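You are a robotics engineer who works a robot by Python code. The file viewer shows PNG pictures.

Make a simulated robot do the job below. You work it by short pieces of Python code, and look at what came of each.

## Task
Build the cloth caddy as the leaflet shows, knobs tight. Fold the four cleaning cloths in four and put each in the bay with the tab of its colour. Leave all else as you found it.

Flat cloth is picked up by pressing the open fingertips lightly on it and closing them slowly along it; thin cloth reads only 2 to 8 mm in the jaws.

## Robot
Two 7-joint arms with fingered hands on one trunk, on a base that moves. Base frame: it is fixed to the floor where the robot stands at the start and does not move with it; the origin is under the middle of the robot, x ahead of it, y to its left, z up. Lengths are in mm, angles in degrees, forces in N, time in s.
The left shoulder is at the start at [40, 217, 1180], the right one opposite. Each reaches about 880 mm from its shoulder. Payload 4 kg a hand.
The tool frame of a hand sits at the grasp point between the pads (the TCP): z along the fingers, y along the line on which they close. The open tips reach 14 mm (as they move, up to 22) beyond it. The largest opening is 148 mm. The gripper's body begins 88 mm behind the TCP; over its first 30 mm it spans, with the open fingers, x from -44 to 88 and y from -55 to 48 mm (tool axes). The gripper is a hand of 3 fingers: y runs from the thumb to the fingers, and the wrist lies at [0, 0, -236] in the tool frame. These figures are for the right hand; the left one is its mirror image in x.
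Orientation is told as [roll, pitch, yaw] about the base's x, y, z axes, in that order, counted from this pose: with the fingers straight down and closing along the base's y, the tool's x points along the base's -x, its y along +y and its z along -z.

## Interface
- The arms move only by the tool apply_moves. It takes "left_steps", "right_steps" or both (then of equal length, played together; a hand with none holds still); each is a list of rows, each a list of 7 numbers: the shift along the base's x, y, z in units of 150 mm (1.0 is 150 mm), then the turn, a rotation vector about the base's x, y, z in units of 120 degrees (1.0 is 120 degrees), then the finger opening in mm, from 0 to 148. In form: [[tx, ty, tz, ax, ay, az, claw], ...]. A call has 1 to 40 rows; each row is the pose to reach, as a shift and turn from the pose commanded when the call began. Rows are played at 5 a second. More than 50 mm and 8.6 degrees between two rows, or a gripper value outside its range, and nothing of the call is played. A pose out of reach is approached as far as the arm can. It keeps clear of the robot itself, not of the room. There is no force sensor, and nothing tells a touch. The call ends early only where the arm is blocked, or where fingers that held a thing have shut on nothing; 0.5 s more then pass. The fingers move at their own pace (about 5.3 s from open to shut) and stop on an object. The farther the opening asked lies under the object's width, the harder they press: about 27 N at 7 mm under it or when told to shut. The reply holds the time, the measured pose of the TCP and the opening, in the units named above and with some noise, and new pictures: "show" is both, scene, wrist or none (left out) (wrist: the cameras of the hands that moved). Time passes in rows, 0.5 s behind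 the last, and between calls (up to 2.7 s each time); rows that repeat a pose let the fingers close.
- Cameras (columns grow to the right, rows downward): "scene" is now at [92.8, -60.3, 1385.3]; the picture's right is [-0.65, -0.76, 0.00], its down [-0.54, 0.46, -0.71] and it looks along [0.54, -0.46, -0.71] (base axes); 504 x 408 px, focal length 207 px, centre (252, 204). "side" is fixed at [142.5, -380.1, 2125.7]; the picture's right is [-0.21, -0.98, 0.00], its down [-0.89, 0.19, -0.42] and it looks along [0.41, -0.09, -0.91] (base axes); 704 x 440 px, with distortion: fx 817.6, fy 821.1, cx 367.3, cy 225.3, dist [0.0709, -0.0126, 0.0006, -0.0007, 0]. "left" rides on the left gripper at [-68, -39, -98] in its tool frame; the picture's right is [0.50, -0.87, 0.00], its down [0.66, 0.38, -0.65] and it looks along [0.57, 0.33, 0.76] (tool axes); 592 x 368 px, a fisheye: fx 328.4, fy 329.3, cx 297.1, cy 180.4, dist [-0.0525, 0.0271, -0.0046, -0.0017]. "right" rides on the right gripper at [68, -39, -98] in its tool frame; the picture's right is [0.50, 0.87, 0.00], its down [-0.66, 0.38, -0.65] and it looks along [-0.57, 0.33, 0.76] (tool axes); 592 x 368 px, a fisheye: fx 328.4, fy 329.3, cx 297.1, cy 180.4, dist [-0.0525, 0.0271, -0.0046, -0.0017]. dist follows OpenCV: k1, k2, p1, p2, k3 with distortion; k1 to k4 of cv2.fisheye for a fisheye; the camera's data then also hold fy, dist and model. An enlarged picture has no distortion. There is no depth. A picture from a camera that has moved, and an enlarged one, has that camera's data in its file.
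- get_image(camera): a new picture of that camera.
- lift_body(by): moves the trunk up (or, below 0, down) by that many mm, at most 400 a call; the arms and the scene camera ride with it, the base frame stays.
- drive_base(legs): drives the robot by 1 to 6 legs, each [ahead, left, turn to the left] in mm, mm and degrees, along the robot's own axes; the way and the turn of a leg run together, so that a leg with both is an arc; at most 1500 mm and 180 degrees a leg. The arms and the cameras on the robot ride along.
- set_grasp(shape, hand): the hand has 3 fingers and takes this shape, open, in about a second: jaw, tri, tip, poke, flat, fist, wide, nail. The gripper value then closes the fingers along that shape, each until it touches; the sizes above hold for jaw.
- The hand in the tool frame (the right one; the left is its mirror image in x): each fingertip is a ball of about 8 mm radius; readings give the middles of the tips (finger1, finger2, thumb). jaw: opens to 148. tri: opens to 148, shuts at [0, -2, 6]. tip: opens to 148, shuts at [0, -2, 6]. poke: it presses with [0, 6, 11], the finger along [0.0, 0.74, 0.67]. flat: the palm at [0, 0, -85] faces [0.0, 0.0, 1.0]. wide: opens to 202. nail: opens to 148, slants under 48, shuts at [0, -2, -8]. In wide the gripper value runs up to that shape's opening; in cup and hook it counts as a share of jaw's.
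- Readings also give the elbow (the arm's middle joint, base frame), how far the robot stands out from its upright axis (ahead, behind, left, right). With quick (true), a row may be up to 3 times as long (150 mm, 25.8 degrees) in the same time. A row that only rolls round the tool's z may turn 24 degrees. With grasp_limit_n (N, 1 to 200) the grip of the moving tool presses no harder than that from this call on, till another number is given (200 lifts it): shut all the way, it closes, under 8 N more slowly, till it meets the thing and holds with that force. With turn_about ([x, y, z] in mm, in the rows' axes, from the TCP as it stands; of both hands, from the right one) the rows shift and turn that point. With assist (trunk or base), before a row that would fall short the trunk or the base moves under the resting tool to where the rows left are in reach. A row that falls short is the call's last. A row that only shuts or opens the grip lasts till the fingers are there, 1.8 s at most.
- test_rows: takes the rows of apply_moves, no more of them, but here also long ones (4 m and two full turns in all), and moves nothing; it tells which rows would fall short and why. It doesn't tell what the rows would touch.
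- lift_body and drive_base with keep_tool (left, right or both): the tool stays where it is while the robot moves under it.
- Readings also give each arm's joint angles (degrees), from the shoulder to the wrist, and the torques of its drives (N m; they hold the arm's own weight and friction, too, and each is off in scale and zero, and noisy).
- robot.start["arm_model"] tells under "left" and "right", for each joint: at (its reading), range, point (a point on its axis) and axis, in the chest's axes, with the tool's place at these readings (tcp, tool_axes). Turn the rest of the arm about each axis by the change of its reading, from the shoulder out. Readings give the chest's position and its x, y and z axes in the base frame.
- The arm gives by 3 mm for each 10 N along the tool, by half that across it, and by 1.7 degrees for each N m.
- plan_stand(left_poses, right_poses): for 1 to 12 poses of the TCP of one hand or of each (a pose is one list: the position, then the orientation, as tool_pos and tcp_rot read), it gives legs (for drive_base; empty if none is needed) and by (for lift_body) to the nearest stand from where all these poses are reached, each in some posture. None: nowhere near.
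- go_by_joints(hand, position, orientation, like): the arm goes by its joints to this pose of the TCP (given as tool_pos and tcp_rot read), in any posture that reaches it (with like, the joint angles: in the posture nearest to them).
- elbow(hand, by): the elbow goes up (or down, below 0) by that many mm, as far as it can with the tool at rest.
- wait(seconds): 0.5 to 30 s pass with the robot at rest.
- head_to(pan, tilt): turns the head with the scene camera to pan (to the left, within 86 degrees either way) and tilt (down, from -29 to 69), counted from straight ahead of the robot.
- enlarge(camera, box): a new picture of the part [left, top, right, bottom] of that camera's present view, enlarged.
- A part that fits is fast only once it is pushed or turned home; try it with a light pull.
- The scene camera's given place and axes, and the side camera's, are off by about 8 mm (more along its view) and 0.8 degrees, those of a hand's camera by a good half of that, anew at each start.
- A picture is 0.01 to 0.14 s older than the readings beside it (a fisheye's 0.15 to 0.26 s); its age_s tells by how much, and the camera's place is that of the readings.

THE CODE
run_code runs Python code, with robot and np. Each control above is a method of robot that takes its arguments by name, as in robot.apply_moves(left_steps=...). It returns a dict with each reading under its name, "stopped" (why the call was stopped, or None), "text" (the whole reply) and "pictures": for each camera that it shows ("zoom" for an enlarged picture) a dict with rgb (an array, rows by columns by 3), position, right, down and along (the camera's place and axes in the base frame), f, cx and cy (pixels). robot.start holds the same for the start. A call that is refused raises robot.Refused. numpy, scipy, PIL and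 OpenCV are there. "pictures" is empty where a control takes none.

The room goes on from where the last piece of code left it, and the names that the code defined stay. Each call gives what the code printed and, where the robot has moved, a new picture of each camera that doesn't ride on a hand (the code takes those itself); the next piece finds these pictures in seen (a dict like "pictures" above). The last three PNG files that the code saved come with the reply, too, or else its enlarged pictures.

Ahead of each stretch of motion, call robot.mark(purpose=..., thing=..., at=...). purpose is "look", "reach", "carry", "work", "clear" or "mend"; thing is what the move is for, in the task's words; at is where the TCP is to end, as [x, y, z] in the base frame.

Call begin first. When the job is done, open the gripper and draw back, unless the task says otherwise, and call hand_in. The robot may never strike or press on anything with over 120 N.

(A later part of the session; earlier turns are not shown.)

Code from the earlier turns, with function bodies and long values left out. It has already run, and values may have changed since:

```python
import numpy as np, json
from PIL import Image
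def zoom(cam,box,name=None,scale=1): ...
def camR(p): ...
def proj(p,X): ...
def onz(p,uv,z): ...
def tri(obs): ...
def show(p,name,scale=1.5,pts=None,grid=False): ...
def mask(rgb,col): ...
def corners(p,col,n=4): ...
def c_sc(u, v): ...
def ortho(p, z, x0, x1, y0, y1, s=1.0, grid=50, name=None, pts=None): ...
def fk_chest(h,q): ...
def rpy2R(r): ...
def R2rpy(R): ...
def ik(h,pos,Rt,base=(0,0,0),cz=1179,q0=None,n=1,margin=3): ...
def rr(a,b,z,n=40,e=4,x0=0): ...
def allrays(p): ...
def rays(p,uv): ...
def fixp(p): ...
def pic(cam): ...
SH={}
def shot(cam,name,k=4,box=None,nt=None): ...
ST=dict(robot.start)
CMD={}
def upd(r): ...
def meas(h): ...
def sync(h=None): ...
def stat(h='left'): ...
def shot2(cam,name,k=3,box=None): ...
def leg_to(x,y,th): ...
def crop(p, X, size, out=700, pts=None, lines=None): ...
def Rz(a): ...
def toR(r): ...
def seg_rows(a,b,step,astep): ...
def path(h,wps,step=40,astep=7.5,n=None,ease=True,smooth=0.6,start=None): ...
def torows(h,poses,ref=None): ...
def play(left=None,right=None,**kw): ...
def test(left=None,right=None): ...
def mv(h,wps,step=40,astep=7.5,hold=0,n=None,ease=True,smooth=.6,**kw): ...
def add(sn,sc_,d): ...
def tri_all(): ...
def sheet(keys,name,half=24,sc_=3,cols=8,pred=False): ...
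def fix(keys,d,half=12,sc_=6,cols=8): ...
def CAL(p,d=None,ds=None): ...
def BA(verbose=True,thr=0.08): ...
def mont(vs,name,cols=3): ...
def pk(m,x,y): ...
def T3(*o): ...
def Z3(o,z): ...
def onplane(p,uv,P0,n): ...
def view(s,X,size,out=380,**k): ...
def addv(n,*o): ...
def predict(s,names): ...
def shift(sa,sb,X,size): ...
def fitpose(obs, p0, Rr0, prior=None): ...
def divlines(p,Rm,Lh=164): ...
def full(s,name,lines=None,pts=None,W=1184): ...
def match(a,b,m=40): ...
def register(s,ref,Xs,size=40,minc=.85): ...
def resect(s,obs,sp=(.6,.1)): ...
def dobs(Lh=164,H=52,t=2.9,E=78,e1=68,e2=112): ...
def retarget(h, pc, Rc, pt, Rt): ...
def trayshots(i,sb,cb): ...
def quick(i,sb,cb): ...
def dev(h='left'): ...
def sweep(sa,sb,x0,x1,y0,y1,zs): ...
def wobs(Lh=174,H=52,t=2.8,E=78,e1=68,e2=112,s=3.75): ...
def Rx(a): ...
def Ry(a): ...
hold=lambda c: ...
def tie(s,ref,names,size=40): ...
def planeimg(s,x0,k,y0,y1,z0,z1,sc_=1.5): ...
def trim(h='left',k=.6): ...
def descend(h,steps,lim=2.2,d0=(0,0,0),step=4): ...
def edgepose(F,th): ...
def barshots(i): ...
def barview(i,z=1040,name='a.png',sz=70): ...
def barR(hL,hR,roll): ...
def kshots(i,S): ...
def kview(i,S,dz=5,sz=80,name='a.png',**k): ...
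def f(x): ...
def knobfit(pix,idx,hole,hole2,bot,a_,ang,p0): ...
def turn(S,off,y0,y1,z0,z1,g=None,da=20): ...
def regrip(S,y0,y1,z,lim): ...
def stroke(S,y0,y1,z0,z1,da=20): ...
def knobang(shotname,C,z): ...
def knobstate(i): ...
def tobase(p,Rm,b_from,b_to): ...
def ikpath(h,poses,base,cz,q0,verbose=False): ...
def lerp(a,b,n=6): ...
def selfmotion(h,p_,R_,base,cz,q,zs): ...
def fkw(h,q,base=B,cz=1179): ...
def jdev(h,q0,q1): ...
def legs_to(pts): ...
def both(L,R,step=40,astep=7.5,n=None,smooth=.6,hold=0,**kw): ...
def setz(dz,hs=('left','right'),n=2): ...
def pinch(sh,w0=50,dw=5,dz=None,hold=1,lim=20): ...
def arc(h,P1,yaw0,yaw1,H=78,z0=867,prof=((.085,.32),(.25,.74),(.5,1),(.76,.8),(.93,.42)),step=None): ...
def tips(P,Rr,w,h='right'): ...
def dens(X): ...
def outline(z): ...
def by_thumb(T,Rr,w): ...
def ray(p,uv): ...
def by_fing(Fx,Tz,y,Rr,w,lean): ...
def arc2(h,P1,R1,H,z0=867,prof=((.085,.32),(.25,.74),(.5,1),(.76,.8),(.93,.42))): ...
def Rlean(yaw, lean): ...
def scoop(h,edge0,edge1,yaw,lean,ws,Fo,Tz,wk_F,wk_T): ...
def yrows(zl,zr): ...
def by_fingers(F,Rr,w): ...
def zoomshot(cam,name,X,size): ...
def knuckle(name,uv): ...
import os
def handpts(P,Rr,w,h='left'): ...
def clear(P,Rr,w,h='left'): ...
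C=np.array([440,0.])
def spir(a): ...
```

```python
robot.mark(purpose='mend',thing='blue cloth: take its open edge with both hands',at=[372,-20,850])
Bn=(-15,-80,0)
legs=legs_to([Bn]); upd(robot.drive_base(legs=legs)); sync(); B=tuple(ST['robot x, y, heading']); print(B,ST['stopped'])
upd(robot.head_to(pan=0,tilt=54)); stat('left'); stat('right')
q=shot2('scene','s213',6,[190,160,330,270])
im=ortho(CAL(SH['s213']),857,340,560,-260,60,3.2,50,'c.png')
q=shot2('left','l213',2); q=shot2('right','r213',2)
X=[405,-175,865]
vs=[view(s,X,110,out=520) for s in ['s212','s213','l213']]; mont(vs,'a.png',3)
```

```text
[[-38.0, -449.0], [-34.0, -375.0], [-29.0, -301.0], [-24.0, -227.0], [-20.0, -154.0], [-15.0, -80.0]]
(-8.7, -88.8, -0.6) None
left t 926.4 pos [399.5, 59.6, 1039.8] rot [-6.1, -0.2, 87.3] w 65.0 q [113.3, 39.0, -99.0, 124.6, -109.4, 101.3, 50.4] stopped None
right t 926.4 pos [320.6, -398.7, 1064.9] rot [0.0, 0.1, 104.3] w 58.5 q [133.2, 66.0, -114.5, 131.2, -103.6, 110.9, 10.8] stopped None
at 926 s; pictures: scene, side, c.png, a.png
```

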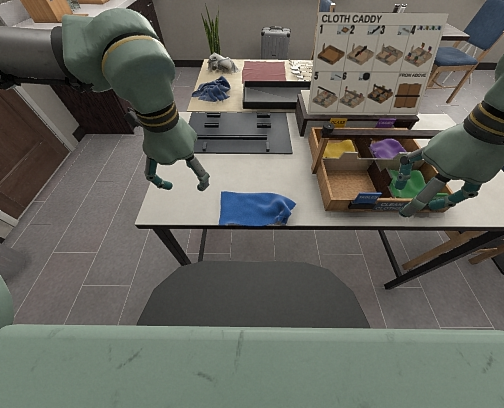

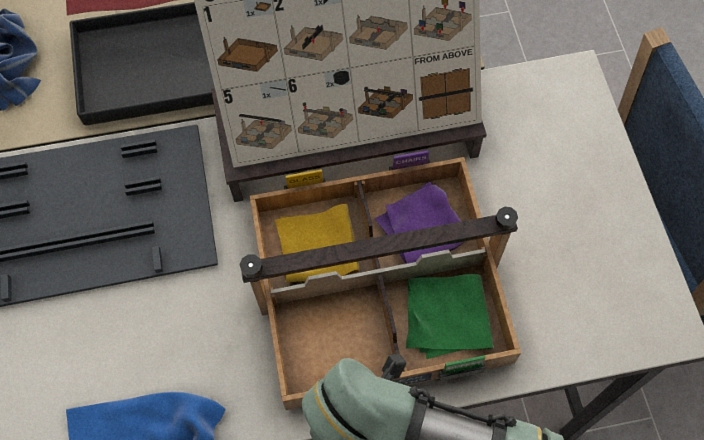

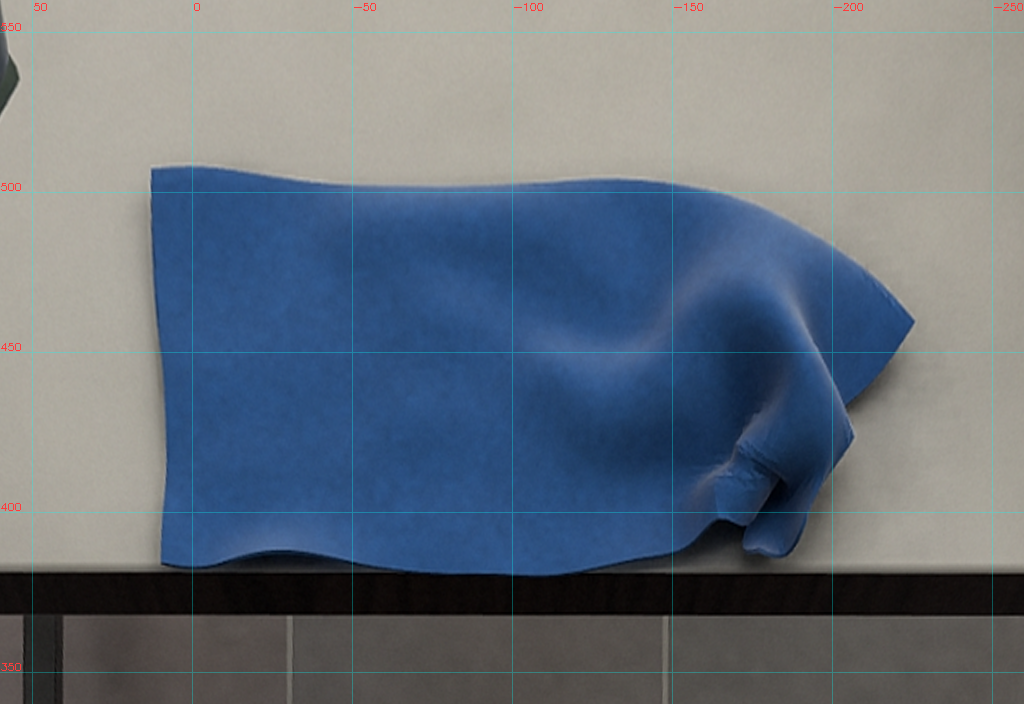

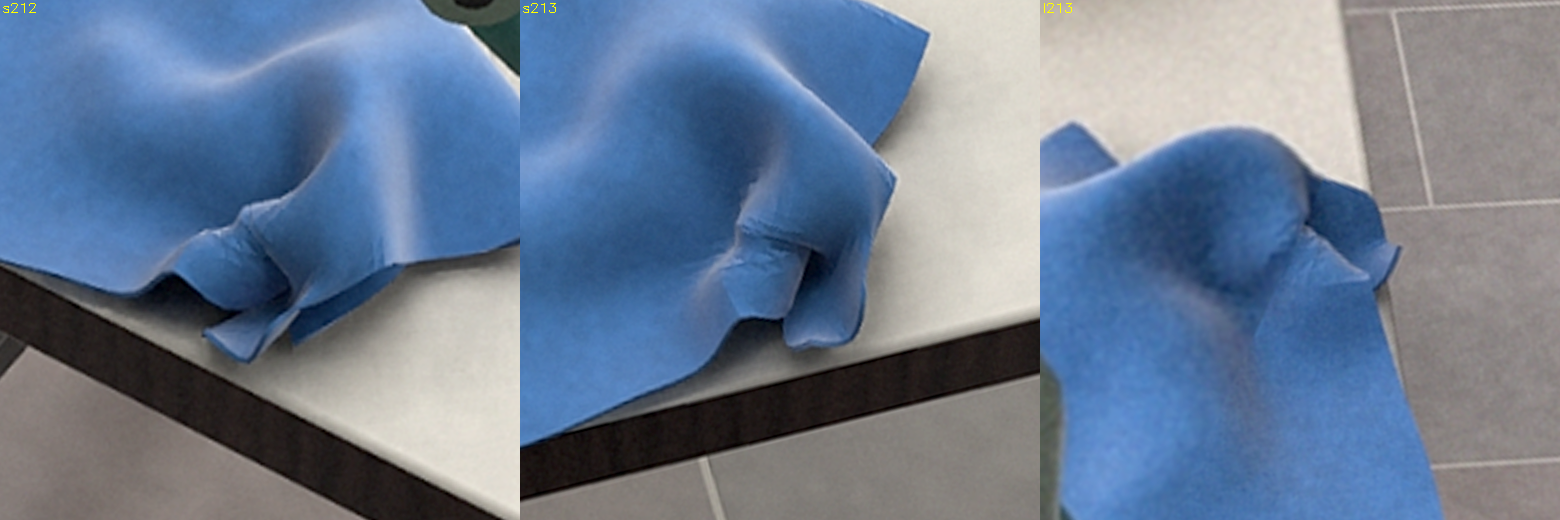

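```python
import linecache
ks=[k for k in linecache.cache if k.startswith('<')]
print(len(ks),ks[:3],ks[-3:])
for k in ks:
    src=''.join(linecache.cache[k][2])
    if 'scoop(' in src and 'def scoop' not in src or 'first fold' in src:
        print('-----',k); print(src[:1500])
```

```text
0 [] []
at 926 s; pictures: none, as the robot has not moved
```

```python
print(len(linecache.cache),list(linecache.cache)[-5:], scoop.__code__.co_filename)
ks=[k for k in linecache.cache if 'site-packages' not in k and 'lib/python' not in k]
n=0
for k in ks:
    e=linecache.cache[k]
    if len(e)<3: continue
    src=''.join(e[2])
    if 'scoop(' in src and 'def scoop' not in src or 'first fold' in src:
        n+=1; print('-----',k); print(src[:1300])
print(n)
```

```text
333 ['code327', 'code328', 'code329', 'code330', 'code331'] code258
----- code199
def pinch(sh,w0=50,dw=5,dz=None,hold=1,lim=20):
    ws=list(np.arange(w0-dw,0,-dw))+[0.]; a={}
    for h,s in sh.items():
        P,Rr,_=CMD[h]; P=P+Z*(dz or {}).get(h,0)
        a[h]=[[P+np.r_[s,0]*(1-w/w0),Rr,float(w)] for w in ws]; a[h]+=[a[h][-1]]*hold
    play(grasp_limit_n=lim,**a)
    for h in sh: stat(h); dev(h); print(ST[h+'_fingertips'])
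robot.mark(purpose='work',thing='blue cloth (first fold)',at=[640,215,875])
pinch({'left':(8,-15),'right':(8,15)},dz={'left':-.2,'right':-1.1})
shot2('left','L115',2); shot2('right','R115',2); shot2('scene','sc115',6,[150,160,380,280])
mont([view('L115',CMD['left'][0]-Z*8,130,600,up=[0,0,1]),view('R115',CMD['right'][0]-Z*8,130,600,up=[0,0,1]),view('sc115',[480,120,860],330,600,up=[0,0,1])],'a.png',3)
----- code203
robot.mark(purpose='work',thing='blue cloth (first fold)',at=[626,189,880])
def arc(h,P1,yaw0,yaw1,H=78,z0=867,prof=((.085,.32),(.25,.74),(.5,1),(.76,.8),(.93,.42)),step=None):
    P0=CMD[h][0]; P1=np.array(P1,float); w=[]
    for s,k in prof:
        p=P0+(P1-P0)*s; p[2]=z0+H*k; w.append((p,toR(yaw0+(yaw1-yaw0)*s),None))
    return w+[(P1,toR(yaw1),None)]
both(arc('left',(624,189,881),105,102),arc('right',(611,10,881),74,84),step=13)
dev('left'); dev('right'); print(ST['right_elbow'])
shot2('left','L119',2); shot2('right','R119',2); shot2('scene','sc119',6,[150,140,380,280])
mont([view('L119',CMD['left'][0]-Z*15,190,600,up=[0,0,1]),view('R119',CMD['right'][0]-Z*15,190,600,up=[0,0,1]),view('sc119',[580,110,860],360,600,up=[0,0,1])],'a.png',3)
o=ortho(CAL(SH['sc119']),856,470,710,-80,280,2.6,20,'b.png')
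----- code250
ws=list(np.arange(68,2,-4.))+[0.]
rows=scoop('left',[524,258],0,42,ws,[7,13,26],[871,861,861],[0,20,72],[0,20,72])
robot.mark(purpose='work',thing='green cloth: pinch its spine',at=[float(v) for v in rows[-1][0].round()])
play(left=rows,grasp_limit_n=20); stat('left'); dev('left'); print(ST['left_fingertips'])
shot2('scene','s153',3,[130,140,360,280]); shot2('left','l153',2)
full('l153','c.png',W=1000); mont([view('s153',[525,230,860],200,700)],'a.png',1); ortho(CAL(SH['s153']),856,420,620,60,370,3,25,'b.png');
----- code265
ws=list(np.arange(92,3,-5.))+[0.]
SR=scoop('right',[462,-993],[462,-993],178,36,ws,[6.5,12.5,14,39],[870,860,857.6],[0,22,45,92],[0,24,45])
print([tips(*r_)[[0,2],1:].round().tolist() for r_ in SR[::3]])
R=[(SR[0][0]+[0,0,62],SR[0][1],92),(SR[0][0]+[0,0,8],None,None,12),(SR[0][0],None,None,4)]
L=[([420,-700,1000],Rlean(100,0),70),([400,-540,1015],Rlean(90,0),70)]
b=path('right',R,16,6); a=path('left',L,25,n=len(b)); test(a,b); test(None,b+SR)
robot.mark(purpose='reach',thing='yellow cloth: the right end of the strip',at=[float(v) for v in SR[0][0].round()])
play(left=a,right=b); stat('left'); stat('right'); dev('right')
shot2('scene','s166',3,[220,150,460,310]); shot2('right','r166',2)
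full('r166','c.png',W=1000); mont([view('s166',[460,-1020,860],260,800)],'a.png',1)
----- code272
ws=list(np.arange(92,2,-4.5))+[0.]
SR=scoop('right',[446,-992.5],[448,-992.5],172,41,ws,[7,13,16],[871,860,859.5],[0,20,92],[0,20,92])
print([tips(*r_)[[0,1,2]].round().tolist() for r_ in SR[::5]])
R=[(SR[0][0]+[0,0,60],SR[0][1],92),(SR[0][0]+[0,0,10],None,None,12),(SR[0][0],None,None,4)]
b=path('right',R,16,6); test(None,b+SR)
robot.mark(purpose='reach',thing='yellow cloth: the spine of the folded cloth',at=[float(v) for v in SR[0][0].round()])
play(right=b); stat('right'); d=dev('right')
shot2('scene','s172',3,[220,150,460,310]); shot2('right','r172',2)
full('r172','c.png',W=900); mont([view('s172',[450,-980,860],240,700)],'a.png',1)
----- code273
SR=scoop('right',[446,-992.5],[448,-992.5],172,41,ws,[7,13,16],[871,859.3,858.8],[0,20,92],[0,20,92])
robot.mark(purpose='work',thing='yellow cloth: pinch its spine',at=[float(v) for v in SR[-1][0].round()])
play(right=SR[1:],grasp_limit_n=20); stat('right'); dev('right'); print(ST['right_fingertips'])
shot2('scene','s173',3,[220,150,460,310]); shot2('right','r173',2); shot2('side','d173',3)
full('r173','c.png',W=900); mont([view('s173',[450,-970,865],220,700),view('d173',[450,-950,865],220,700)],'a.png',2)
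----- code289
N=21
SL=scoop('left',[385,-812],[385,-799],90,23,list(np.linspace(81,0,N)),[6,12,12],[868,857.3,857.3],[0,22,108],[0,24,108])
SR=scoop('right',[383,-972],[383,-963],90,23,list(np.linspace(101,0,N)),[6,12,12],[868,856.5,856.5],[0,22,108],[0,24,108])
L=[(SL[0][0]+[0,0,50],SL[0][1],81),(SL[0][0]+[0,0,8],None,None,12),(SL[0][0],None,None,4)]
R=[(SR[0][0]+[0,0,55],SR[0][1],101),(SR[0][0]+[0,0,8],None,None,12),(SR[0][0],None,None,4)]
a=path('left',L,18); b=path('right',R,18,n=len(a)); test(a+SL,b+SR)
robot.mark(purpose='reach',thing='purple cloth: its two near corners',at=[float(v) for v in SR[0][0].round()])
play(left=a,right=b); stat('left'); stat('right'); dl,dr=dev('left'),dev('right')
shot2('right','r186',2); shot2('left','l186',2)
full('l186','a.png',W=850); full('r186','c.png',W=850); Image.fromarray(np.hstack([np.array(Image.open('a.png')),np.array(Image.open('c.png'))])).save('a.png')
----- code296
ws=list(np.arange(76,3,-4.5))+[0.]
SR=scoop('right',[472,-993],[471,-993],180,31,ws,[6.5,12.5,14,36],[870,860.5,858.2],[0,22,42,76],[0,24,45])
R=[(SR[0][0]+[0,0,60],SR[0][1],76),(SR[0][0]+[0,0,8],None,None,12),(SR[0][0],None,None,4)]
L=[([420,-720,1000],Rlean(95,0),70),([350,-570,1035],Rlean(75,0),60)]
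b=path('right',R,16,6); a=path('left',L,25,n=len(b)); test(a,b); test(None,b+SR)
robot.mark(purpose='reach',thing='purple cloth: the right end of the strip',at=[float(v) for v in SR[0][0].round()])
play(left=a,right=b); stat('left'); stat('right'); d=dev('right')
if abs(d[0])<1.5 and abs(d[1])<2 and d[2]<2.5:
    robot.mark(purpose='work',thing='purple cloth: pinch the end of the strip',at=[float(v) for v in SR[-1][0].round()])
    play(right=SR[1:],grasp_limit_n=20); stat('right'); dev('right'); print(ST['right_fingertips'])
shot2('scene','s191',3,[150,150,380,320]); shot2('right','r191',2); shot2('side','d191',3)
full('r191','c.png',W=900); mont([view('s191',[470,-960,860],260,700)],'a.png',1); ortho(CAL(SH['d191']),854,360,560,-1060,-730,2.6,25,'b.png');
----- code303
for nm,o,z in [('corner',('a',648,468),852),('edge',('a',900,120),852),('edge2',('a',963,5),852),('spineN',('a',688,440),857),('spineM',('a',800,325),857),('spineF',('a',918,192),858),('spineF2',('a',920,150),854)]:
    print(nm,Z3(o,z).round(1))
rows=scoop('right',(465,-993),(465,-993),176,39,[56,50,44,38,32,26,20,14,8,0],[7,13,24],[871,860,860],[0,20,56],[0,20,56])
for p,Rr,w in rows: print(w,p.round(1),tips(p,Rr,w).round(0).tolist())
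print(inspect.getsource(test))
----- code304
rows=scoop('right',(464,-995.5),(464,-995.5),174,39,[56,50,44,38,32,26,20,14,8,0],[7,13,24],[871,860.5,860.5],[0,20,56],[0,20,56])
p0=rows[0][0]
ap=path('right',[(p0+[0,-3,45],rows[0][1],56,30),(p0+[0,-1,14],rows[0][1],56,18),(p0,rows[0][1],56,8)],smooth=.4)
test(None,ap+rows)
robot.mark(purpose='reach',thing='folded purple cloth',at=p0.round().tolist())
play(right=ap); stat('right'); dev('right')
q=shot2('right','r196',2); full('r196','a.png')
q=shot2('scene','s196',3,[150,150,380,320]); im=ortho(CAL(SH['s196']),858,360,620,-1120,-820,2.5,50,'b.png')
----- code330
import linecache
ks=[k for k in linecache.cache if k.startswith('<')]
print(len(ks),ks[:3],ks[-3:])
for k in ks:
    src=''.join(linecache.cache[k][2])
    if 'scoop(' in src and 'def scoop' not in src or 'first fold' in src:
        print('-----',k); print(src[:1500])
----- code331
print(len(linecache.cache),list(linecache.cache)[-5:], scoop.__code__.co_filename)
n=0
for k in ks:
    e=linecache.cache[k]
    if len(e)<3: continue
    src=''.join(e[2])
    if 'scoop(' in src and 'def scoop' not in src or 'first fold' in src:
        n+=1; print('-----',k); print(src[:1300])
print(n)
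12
at 926 s; pictures: none, as the robot has not moved
```

```python
def mk(ex=383):
    SL=scoop('left',[ex,-10],[ex,-10],84,23,list(np.linspace(54,0,13)),[6,12,12],[868,857.3,857.3],[0,22,108],[0,24,108])
    SR=scoop('right',[ex,-141],[ex,-141],96,23,list(np.linspace(51,0,13)),[6,12,12],[868,856.5,856.5],[0,22,108],[0,24,108])
    return SL,SR
SL,SR=mk()
def gap(a,b):
    A=handpts(a[0],a[1],a[2],'left'); Bq=handpts(b[0],b[1],b[2],'right')
    return (np.linalg.norm(A[:,None,:3]-Bq[None,:,:3],axis=2)-A[:,None,3]-Bq[None,:,3]).min()
print(gap(SL[0],SR[0]),SL[0][0],SR[0][0],tips(*SL[0]).round(),tips(*SR[0]).round())
L=[(SL[0][0]+[0,6,60],SL[0][1],54)]; R_=[([350,-230,985],Rlean(98,15),54),(SR[0][0]+[0,-6,60],SR[0][1],51)]
b=path('right',R_,24); a=path('left',L,24,n=len(b)); test(a+SL,b+SR)
print(min(gap(x,y) for x,y in zip(a,b)))
```

```text
14.353310940189168 [384.75 -10.18 849.15] [ 384.07 -140.89  848.93] [[368. -39. 837.]
 [374.  21. 837.]
 [419. -14. 857.]] [[ 374. -171.  837.]
 [ 368. -113.  837.]
 [ 417. -137.  856.]]
test: every row is in reach
left fingertips at the last pose, as now bent (base frame): [[365.0, 30.0, 856.0], [359.0, -40.0, 857.0], [418.0, -11.0, 881.0]]
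right fingertips at the last pose, as now bent (base frame): [[367.0, -172.0, 858.0], [360.0, -108.0, 858.0], [416.0, -134.0, 880.0]]
26.35312593815825
at 926 s; pictures: scene, side
```

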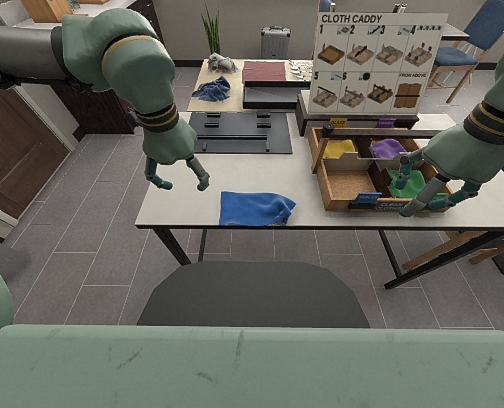

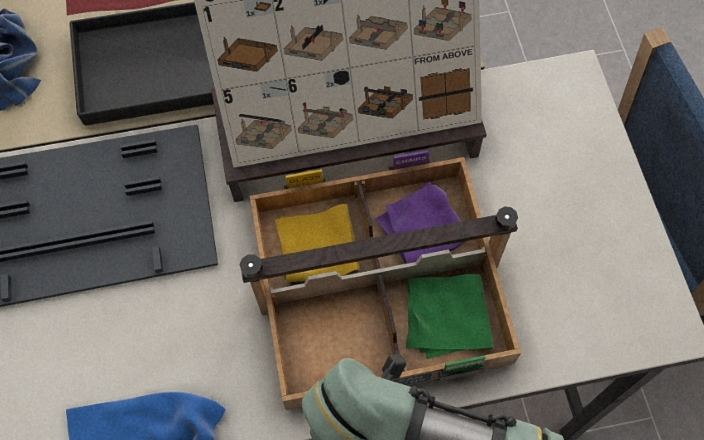

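```python
def mk(exl=383,exr=383,yl=-10,yr=-141):
    SL=scoop('left',[exl,yl],[exl,yl],87,23,list(np.linspace(54,0,13)),[6,12,13,13],[868,857.3,857.3],[0,22,50,108],[0,24,108])
    SR=scoop('right',[exr,yr],[exr,yr],93,23,list(np.linspace(51,0,13)),[6,12,13,13],[868,856.5,856.5],[0,22,50,108],[0,24,108])
    return SL,SR
SL,SR=mk(); print(gap(SL[0],SR[0]))
L=[(SL[0][0]+[0,4,55],SL[0][1],54)]; R_=[([350,-230,985],Rlean(98,15),54),(SR[0][0]+[0,-4,55],SR[0][1],51)]
b=path('right',R_,24); a=path('left',L,24,n=len(b))
play(left=a,right=b); stat('left'); stat('right')
shot2('left','l214',2); shot2('right','r214',2)
a_=ortho(CAL(SH['l214']),852,350,520,-100,70,3.6,25); b_=ortho(CAL(SH['r214']),852,350,520,-250,-80,3.6,25)
Image.fromarray(np.hstack([a_,b_])).save('b.png')
mont([view('r214',[410,-175,865],110,700,up=[0,0,1])],'a.png',1)
```

```text
9.558353023609811
left t 930.7 pos [383.6, -2.3, 903.3] rot [-22.9, 0.0, 86.9] w 53.5 q [96.7, 24.9, -110.9, 139.2, -152.3, 100.4, 85.5] stopped None
right t 930.7 pos [383.3, -141.1, 905.0] rot [-22.8, 0.3, 93.0] w 51.0 q [100.1, 17.2, -113.1, 135.5, -147.8, 95.8, 90.9] stopped None
at 931 s; pictures: scene, side, b.png, a.png
```

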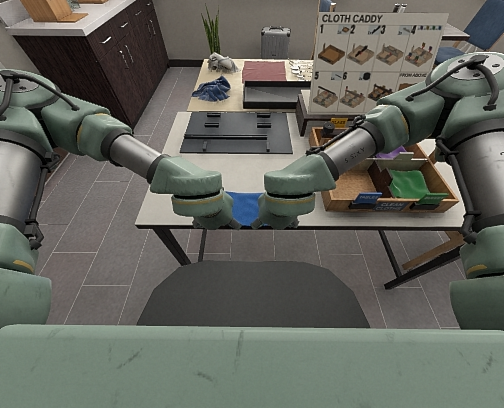

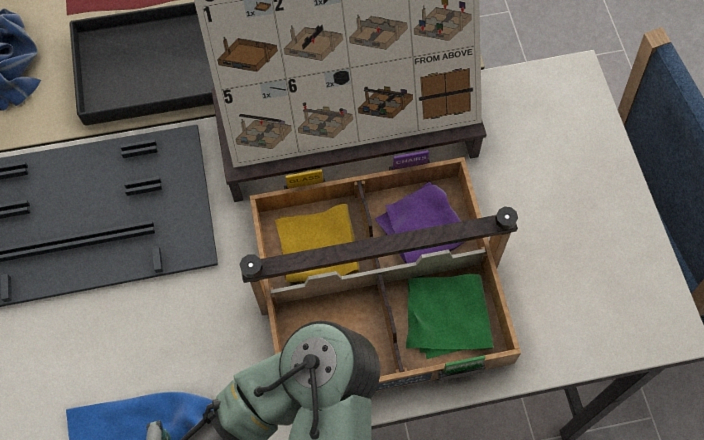

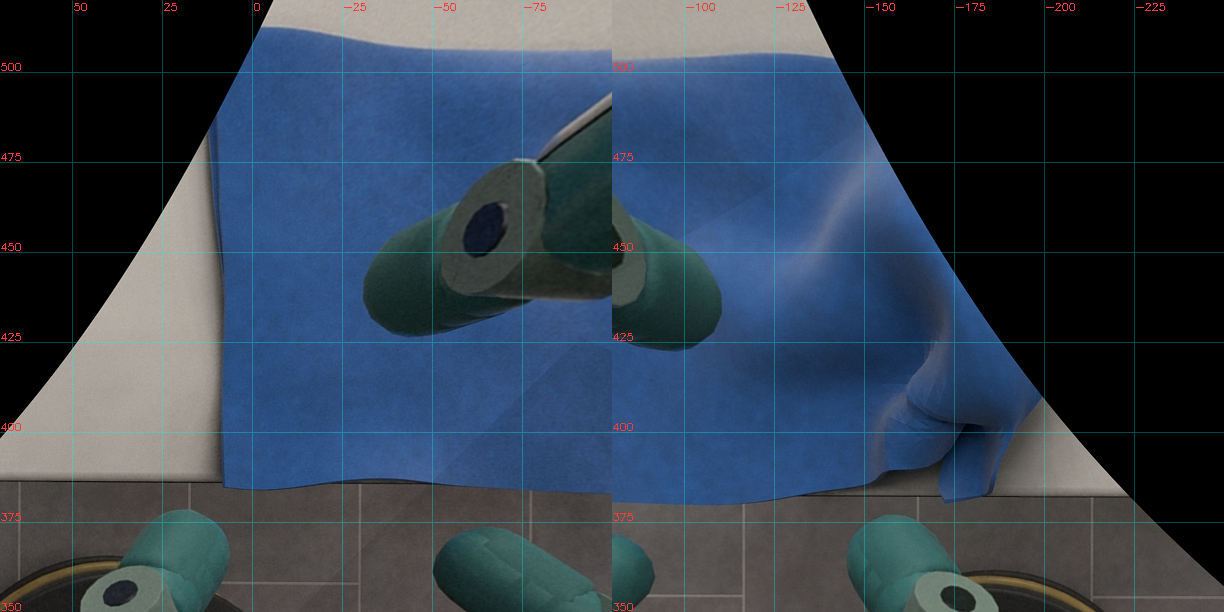

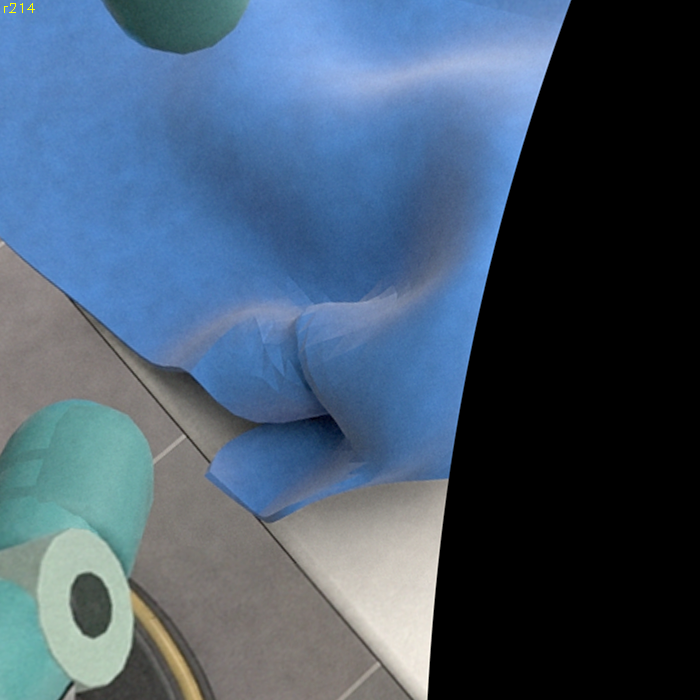

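```python
upd(robot.get_image(camera='scene')); print(ST['robot x, y, heading'],ST['left_tool_pos'],ST['right_tool_pos'],CMD['left'][0],CMD['right'][0])
sync(); CMD['left'][2]=54.; CMD['right'][2]=51.
SL=scoop('left',[385.5,-8],[385.5,-8],87,23,list(np.linspace(54,0,13)),[6,12,13,13],[868,857.3,857.3],[0,22,50,108],[0,24,108])
SR=scoop('right',[383,-138],[383,-138],93,23,list(np.linspace(47,0,13)),[6,12,12.5,13],[868,856.5,856.5],[0,22,50,108],[0,24,108])
print(gap(SL[0],SR[0]),tips(*SL[0]).round(),tips(*SR[0]).round())
L=[(SL[0][0]+[0,0,8],SL[0][1],54,14),(SL[0][0],None,None,4)]
R_=[(SR[0][0]+[0,0,8],SR[0][1],47,14),(SR[0][0],None,None,4)]
a=path('left',L,18); b=path('right',R_,18,n=len(a))
play(left=a,right=b); stat('left'); stat('right'); dl,dr=dev('left'),dev('right')
shot2('left','l215',2); shot2('right','r215',2)
full('l215','a.png',W=850); full('r215','c.png',W=850); Image.fromarray(np.hstack([np.array(Image.open('a.png')),np.array(Image.open('c.png'))])).save('a.png')
```

```text
[-8.7, -88.4, -0.6] [383.6, -2.3, 903.3] [383.3, -141.1, 905.0] [383.76  -6.04 904.15] [ 383.07 -145.    903.93]
9.758731446150286 [[371. -38. 837.]
 [374.  23. 837.]
 [421. -10. 857.]] [[ 372. -166.  838.]
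 [ 369. -111.  838.]
 [ 414. -136.  856.]]
left t 932.6 pos [386.4, -9.0, 850.9] rot [-23.0, -0.1, 86.9] w 53.5 q [90.3, 22.6, -116.4, 135.0, -160.5, 98.1, 88.0] stopped None
right t 932.6 pos [382.4, -137.7, 850.6] rot [-23.3, -0.2, 92.9] w 47.5 q [92.8, 15.4, -118.7, 132.6, -157.9, 95.2, 93.9] stopped None
dev [ 0.1 -1.   1.8] [ 0.1 -0.  -0.1] tq [13.37, 0.44, 4.79, 1.39, -0.26, -0.04, 0.09]
dev [-0.3  0.3  0.9] [ 0.2 -0.3 -0.1] tq [16.66, -1.0, 5.81, 1.12, -0.43, -0.01, 0.29]
at 933 s; pictures: scene, side, c.png, a.png
```

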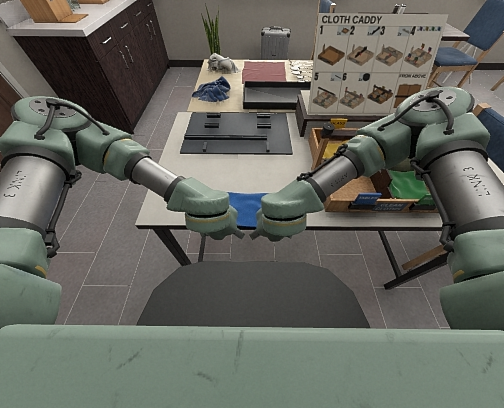

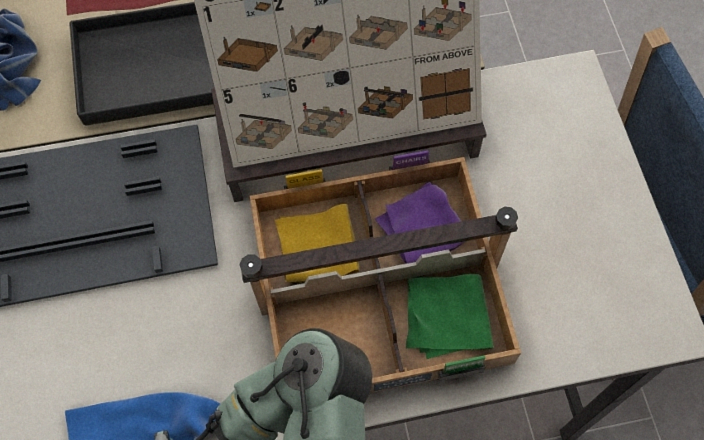

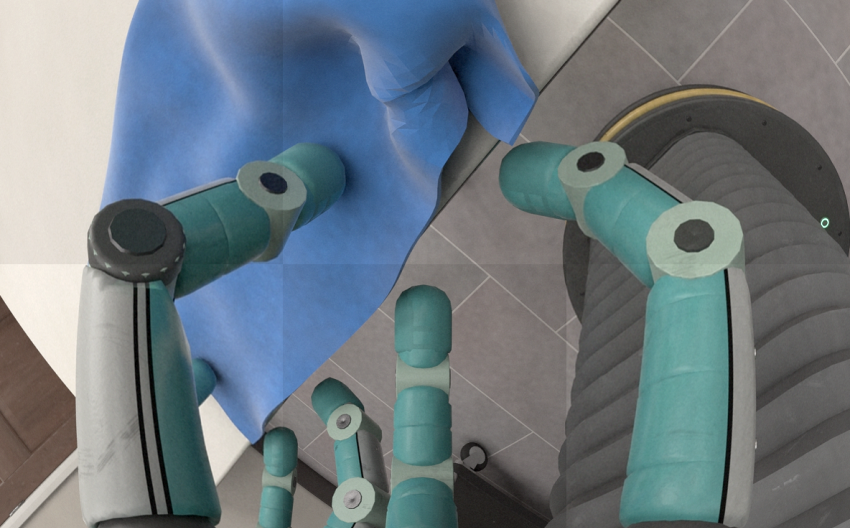

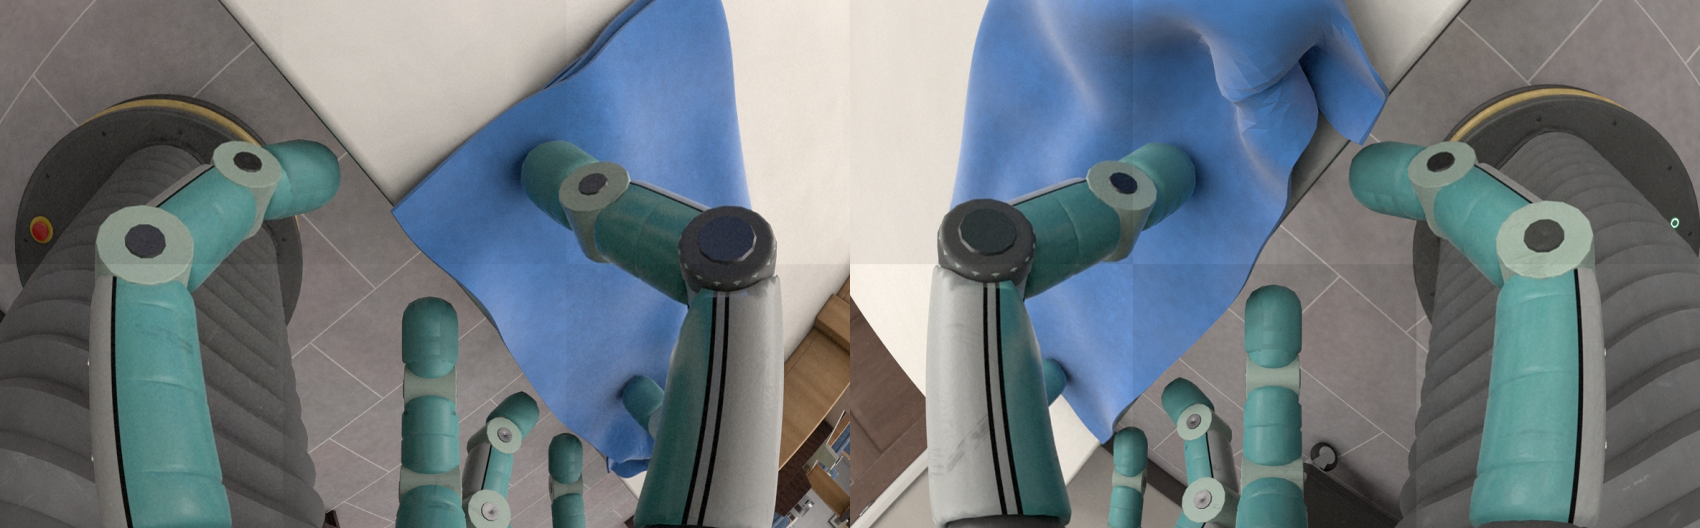

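```python
play(left=SL[1:],right=SR[1:],grasp_limit_n=20); stat('left'); stat('right'); dev('left'); dev('right')
shot2('left','l216',2); shot2('right','r216',2)
full('l216','a.png',W=850); full('r216','c.png',W=850); Image.fromarray(np.hstack([np.array(Image.open('a.png')),np.array(Image.open('c.png'))])).save('a.png'); os.remove('c.png')
```

```text
left t 935.6 pos [380.7, -8.7, 870.8] rot [-23.0, 0.0, 86.9] w 7.5 q [92.5, 22.7, -114.6, 137.5, -158.4, 100.0, 88.1] stopped None
right t 935.6 pos [378.5, -138.3, 869.8] rot [-23.2, -0.2, 93.0] w 16.0 q [94.9, 15.8, -116.7, 134.6, -155.4, 96.4, 93.4] stopped None
dev [-0.1 -0.9  0.4] [ 0.   0.  -0.1] tq [14.71, 1.01, 4.46, 1.71, -0.2, -0.06, -0.08]
dev [ 0.2 -0.1 -0.6] [ 0.2 -0.2 -0. ] tq [18.68, -0.7, 7.15, 0.94, -0.4, 0.09, 0.31]
at 936 s; pictures: scene, side, a.png
```

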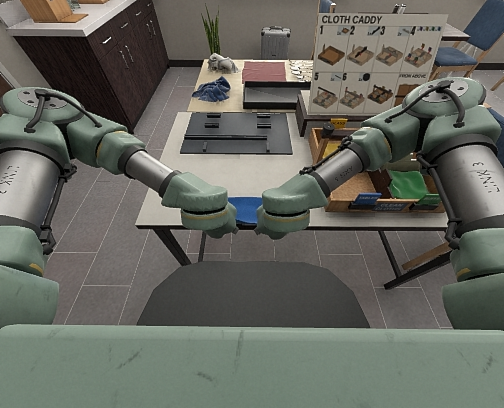

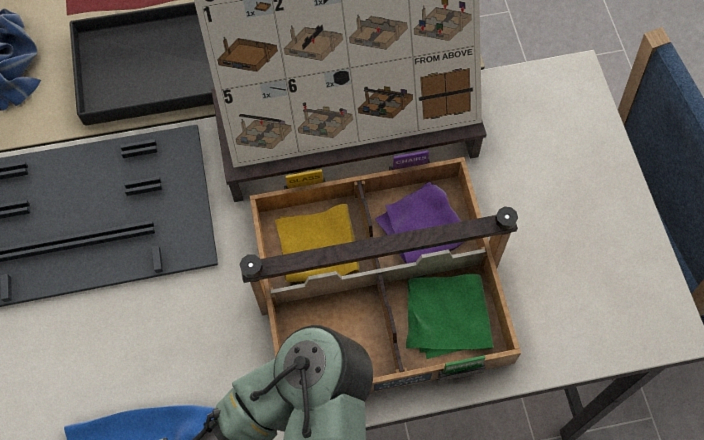

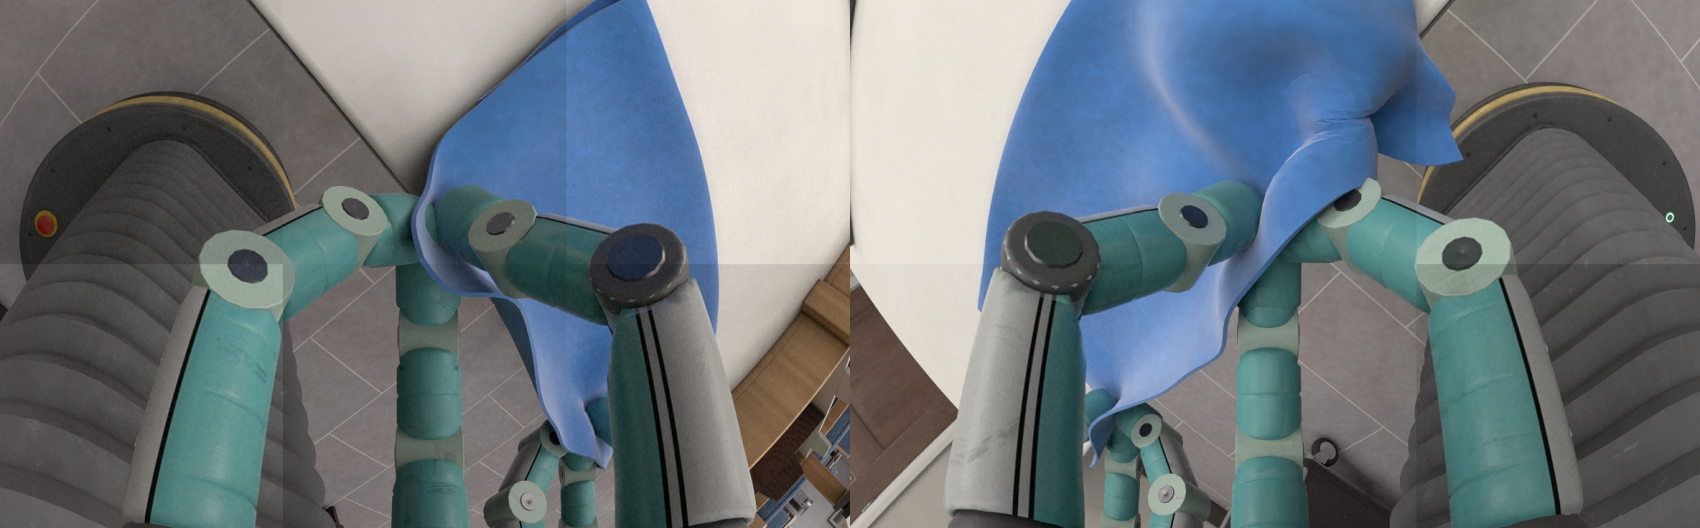

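```python
robot.mark(purpose='mend',thing='blue cloth: lift it open',at=[500,-8,1110])
L=[([400,-8,905],Rlean(88,18),None,12),([455,-7,990],Rlean(90,8),None,18),([500,-7,1110],Rlean(90,0),None,20)]
R_=[([398,-138,905],Rlean(92,18),None,12),([453,-138,990],Rlean(90,8),None,18),([498,-138,1110],Rlean(90,0),None,20)]
a=path('left',L); b=path('right',R_,n=len(a)); test(a,b)
play(left=a,right=b); stat('left'); stat('right')
z=robot.enlarge(camera='scene',box=[170,90,340,250])
Image.fromarray(z['pictures']['zoom']['rgb']).resize((935,880),Image.LANCZOS).save('b.png')
shot2('left','l217',2); shot2('right','r217',2)
full('l217','a.png',W=850); full('r217','c.png',W=850); Image.fromarray(np.hstack([np.array(Image.open('a.png')),np.array(Image.open('c.png'))])).save('a.png'); os.remove('c.png')
```

```text
test: every row is in reach
left fingertips at the last pose, as now bent (base frame): [[497.0, -3.0, 1107.0], [496.0, -14.0, 1106.0], [509.0, -8.0, 1106.0]]
right fingertips at the last pose, as now bent (base frame): [[496.0, -144.0, 1109.0], [496.0, -134.0, 1109.0], [509.0, -139.0, 1107.0]]
left t 940.8 pos [500.7, -7.6, 1110.6] rot [-0.1, 0.1, 90.1] w 7.0 q [116.9, 21.0, -100.6, 86.4, -101.3, 110.9, 28.0] stopped None
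right t 940.8 pos [498.0, -138.8, 1109.4] rot [-0.4, 0.1, 89.9] w 15.8 q [118.0, 15.8, -102.4, 84.0, -98.0, 107.9, 30.0] stopped None
at 943 s; pictures: scene, side, b.png, a.png
```

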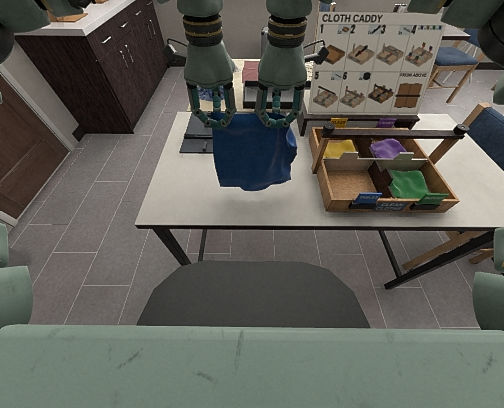

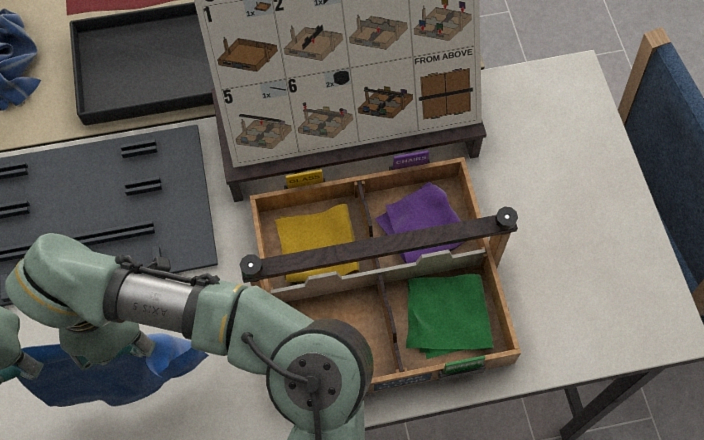

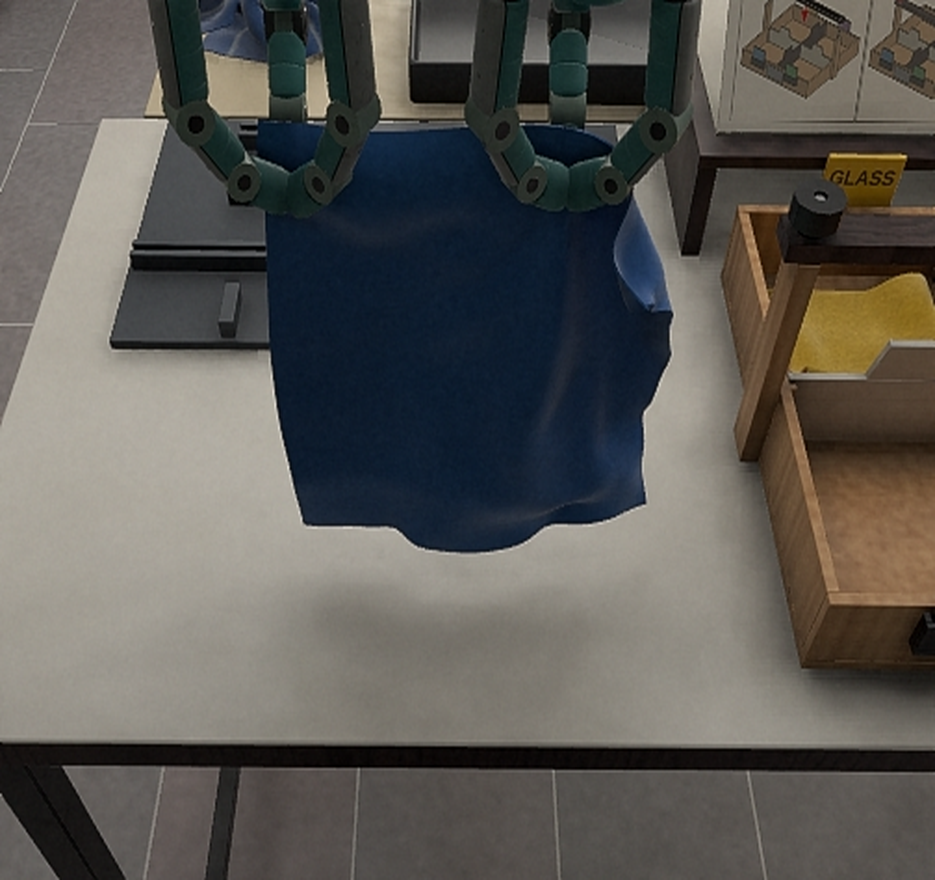

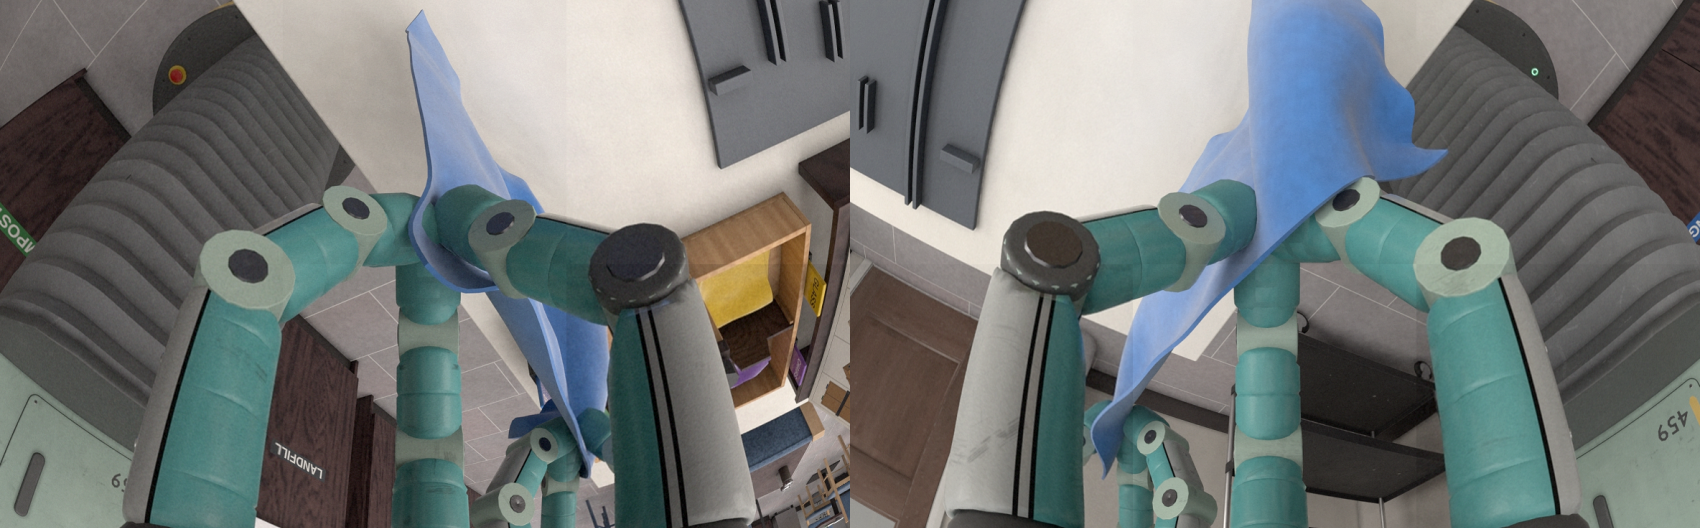

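```python
Bn=(-14,105,0)
robot.mark(purpose='mend',thing='blue cloth: lay it flat',at=[388,241,874])
legs=legs_to([Bn]); upd(robot.drive_base(legs=legs)); sync(); B=tuple(ST['robot x, y, heading']); print(B,ST['stopped']); CMD['left'][2]=CMD['right'][2]=0.
stat('left'); stat('right')
prof=[(625,1085,0,22),(612,1052,0,16),(560,1015,4,18),(480,975,10,18),(415,938,18,16)]
yl,yr=240,109
L=[([x+2,yl,z],Rlean(90,l),0,s) for x,z,l,s in prof]; R_=[([x,yr,z],Rlean(90,l),0,s) for x,z,l,s in prof]
a=path('left',L); b=path('right',R_,n=len(a)); test(a,b)
play(left=a,right=b); stat('left'); stat('right')
shot2('scene','s218',4,[140,140,330,270])
im=ortho(CAL(SH['s218']),854,330,660,-30,320,2.6,50,'b.png')
shot2('left','l218',2); shot2('right','r218',2)
full('l218','a.png',W=850); full('r218','c.png',W=850); Image.fromarray(np.hstack([np.array(Image.open('a.png')),np.array(Image.open('c.png'))])).save('a.png'); os.remove('c.png')
```

```text
[[-9.0, -88.0], [-10.0, -50.0], [-11.0, -11.0], [-12.0, 28.0], [-13.0, 66.0], [-14.0, 105.0]]
(-19.7, 111.8, 0.5) None
left t 944.7 pos [493.5, 199.2, 1110.4] rot [-0.1, 0.2, 90.9] w 7.0 q [116.9, 21.0, -100.6, 86.4, -101.3, 110.9, 28.0] stopped None
right t 944.7 pos [492.5, 68.3, 1109.5] rot [-0.3, 0.1, 90.8] w 15.8 q [117.9, 15.8, -102.3, 83.9, -98.0, 107.9, 30.0] stopped None
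test: every row is in reach
left fingertips at the last pose, as now bent (base frame): [[415.0, 244.0, 934.0], [414.0, 233.0, 933.0], [426.0, 239.0, 937.0]]
right fingertips at the last pose, as now bent (base frame): [[414.0, 103.0, 937.0], [414.0, 113.0, 937.0], [426.0, 108.0, 939.0]]
left t 950.7 pos [416.4, 239.0, 938.3] rot [-17.9, -0.1, 90.1] w 7.0 q [101.7, 33.9, -106.8, 131.2, -136.0, 94.0, 71.5] stopped None
right t 950.7 pos [414.8, 107.4, 937.8] rot [-18.0, 0.0, 89.8] w 15.5 q [104.6, 12.2, -108.6, 120.4, -129.6, 89.8, 84.4] stopped None
at 951 s; pictures: scene, side, b.png, a.png
```

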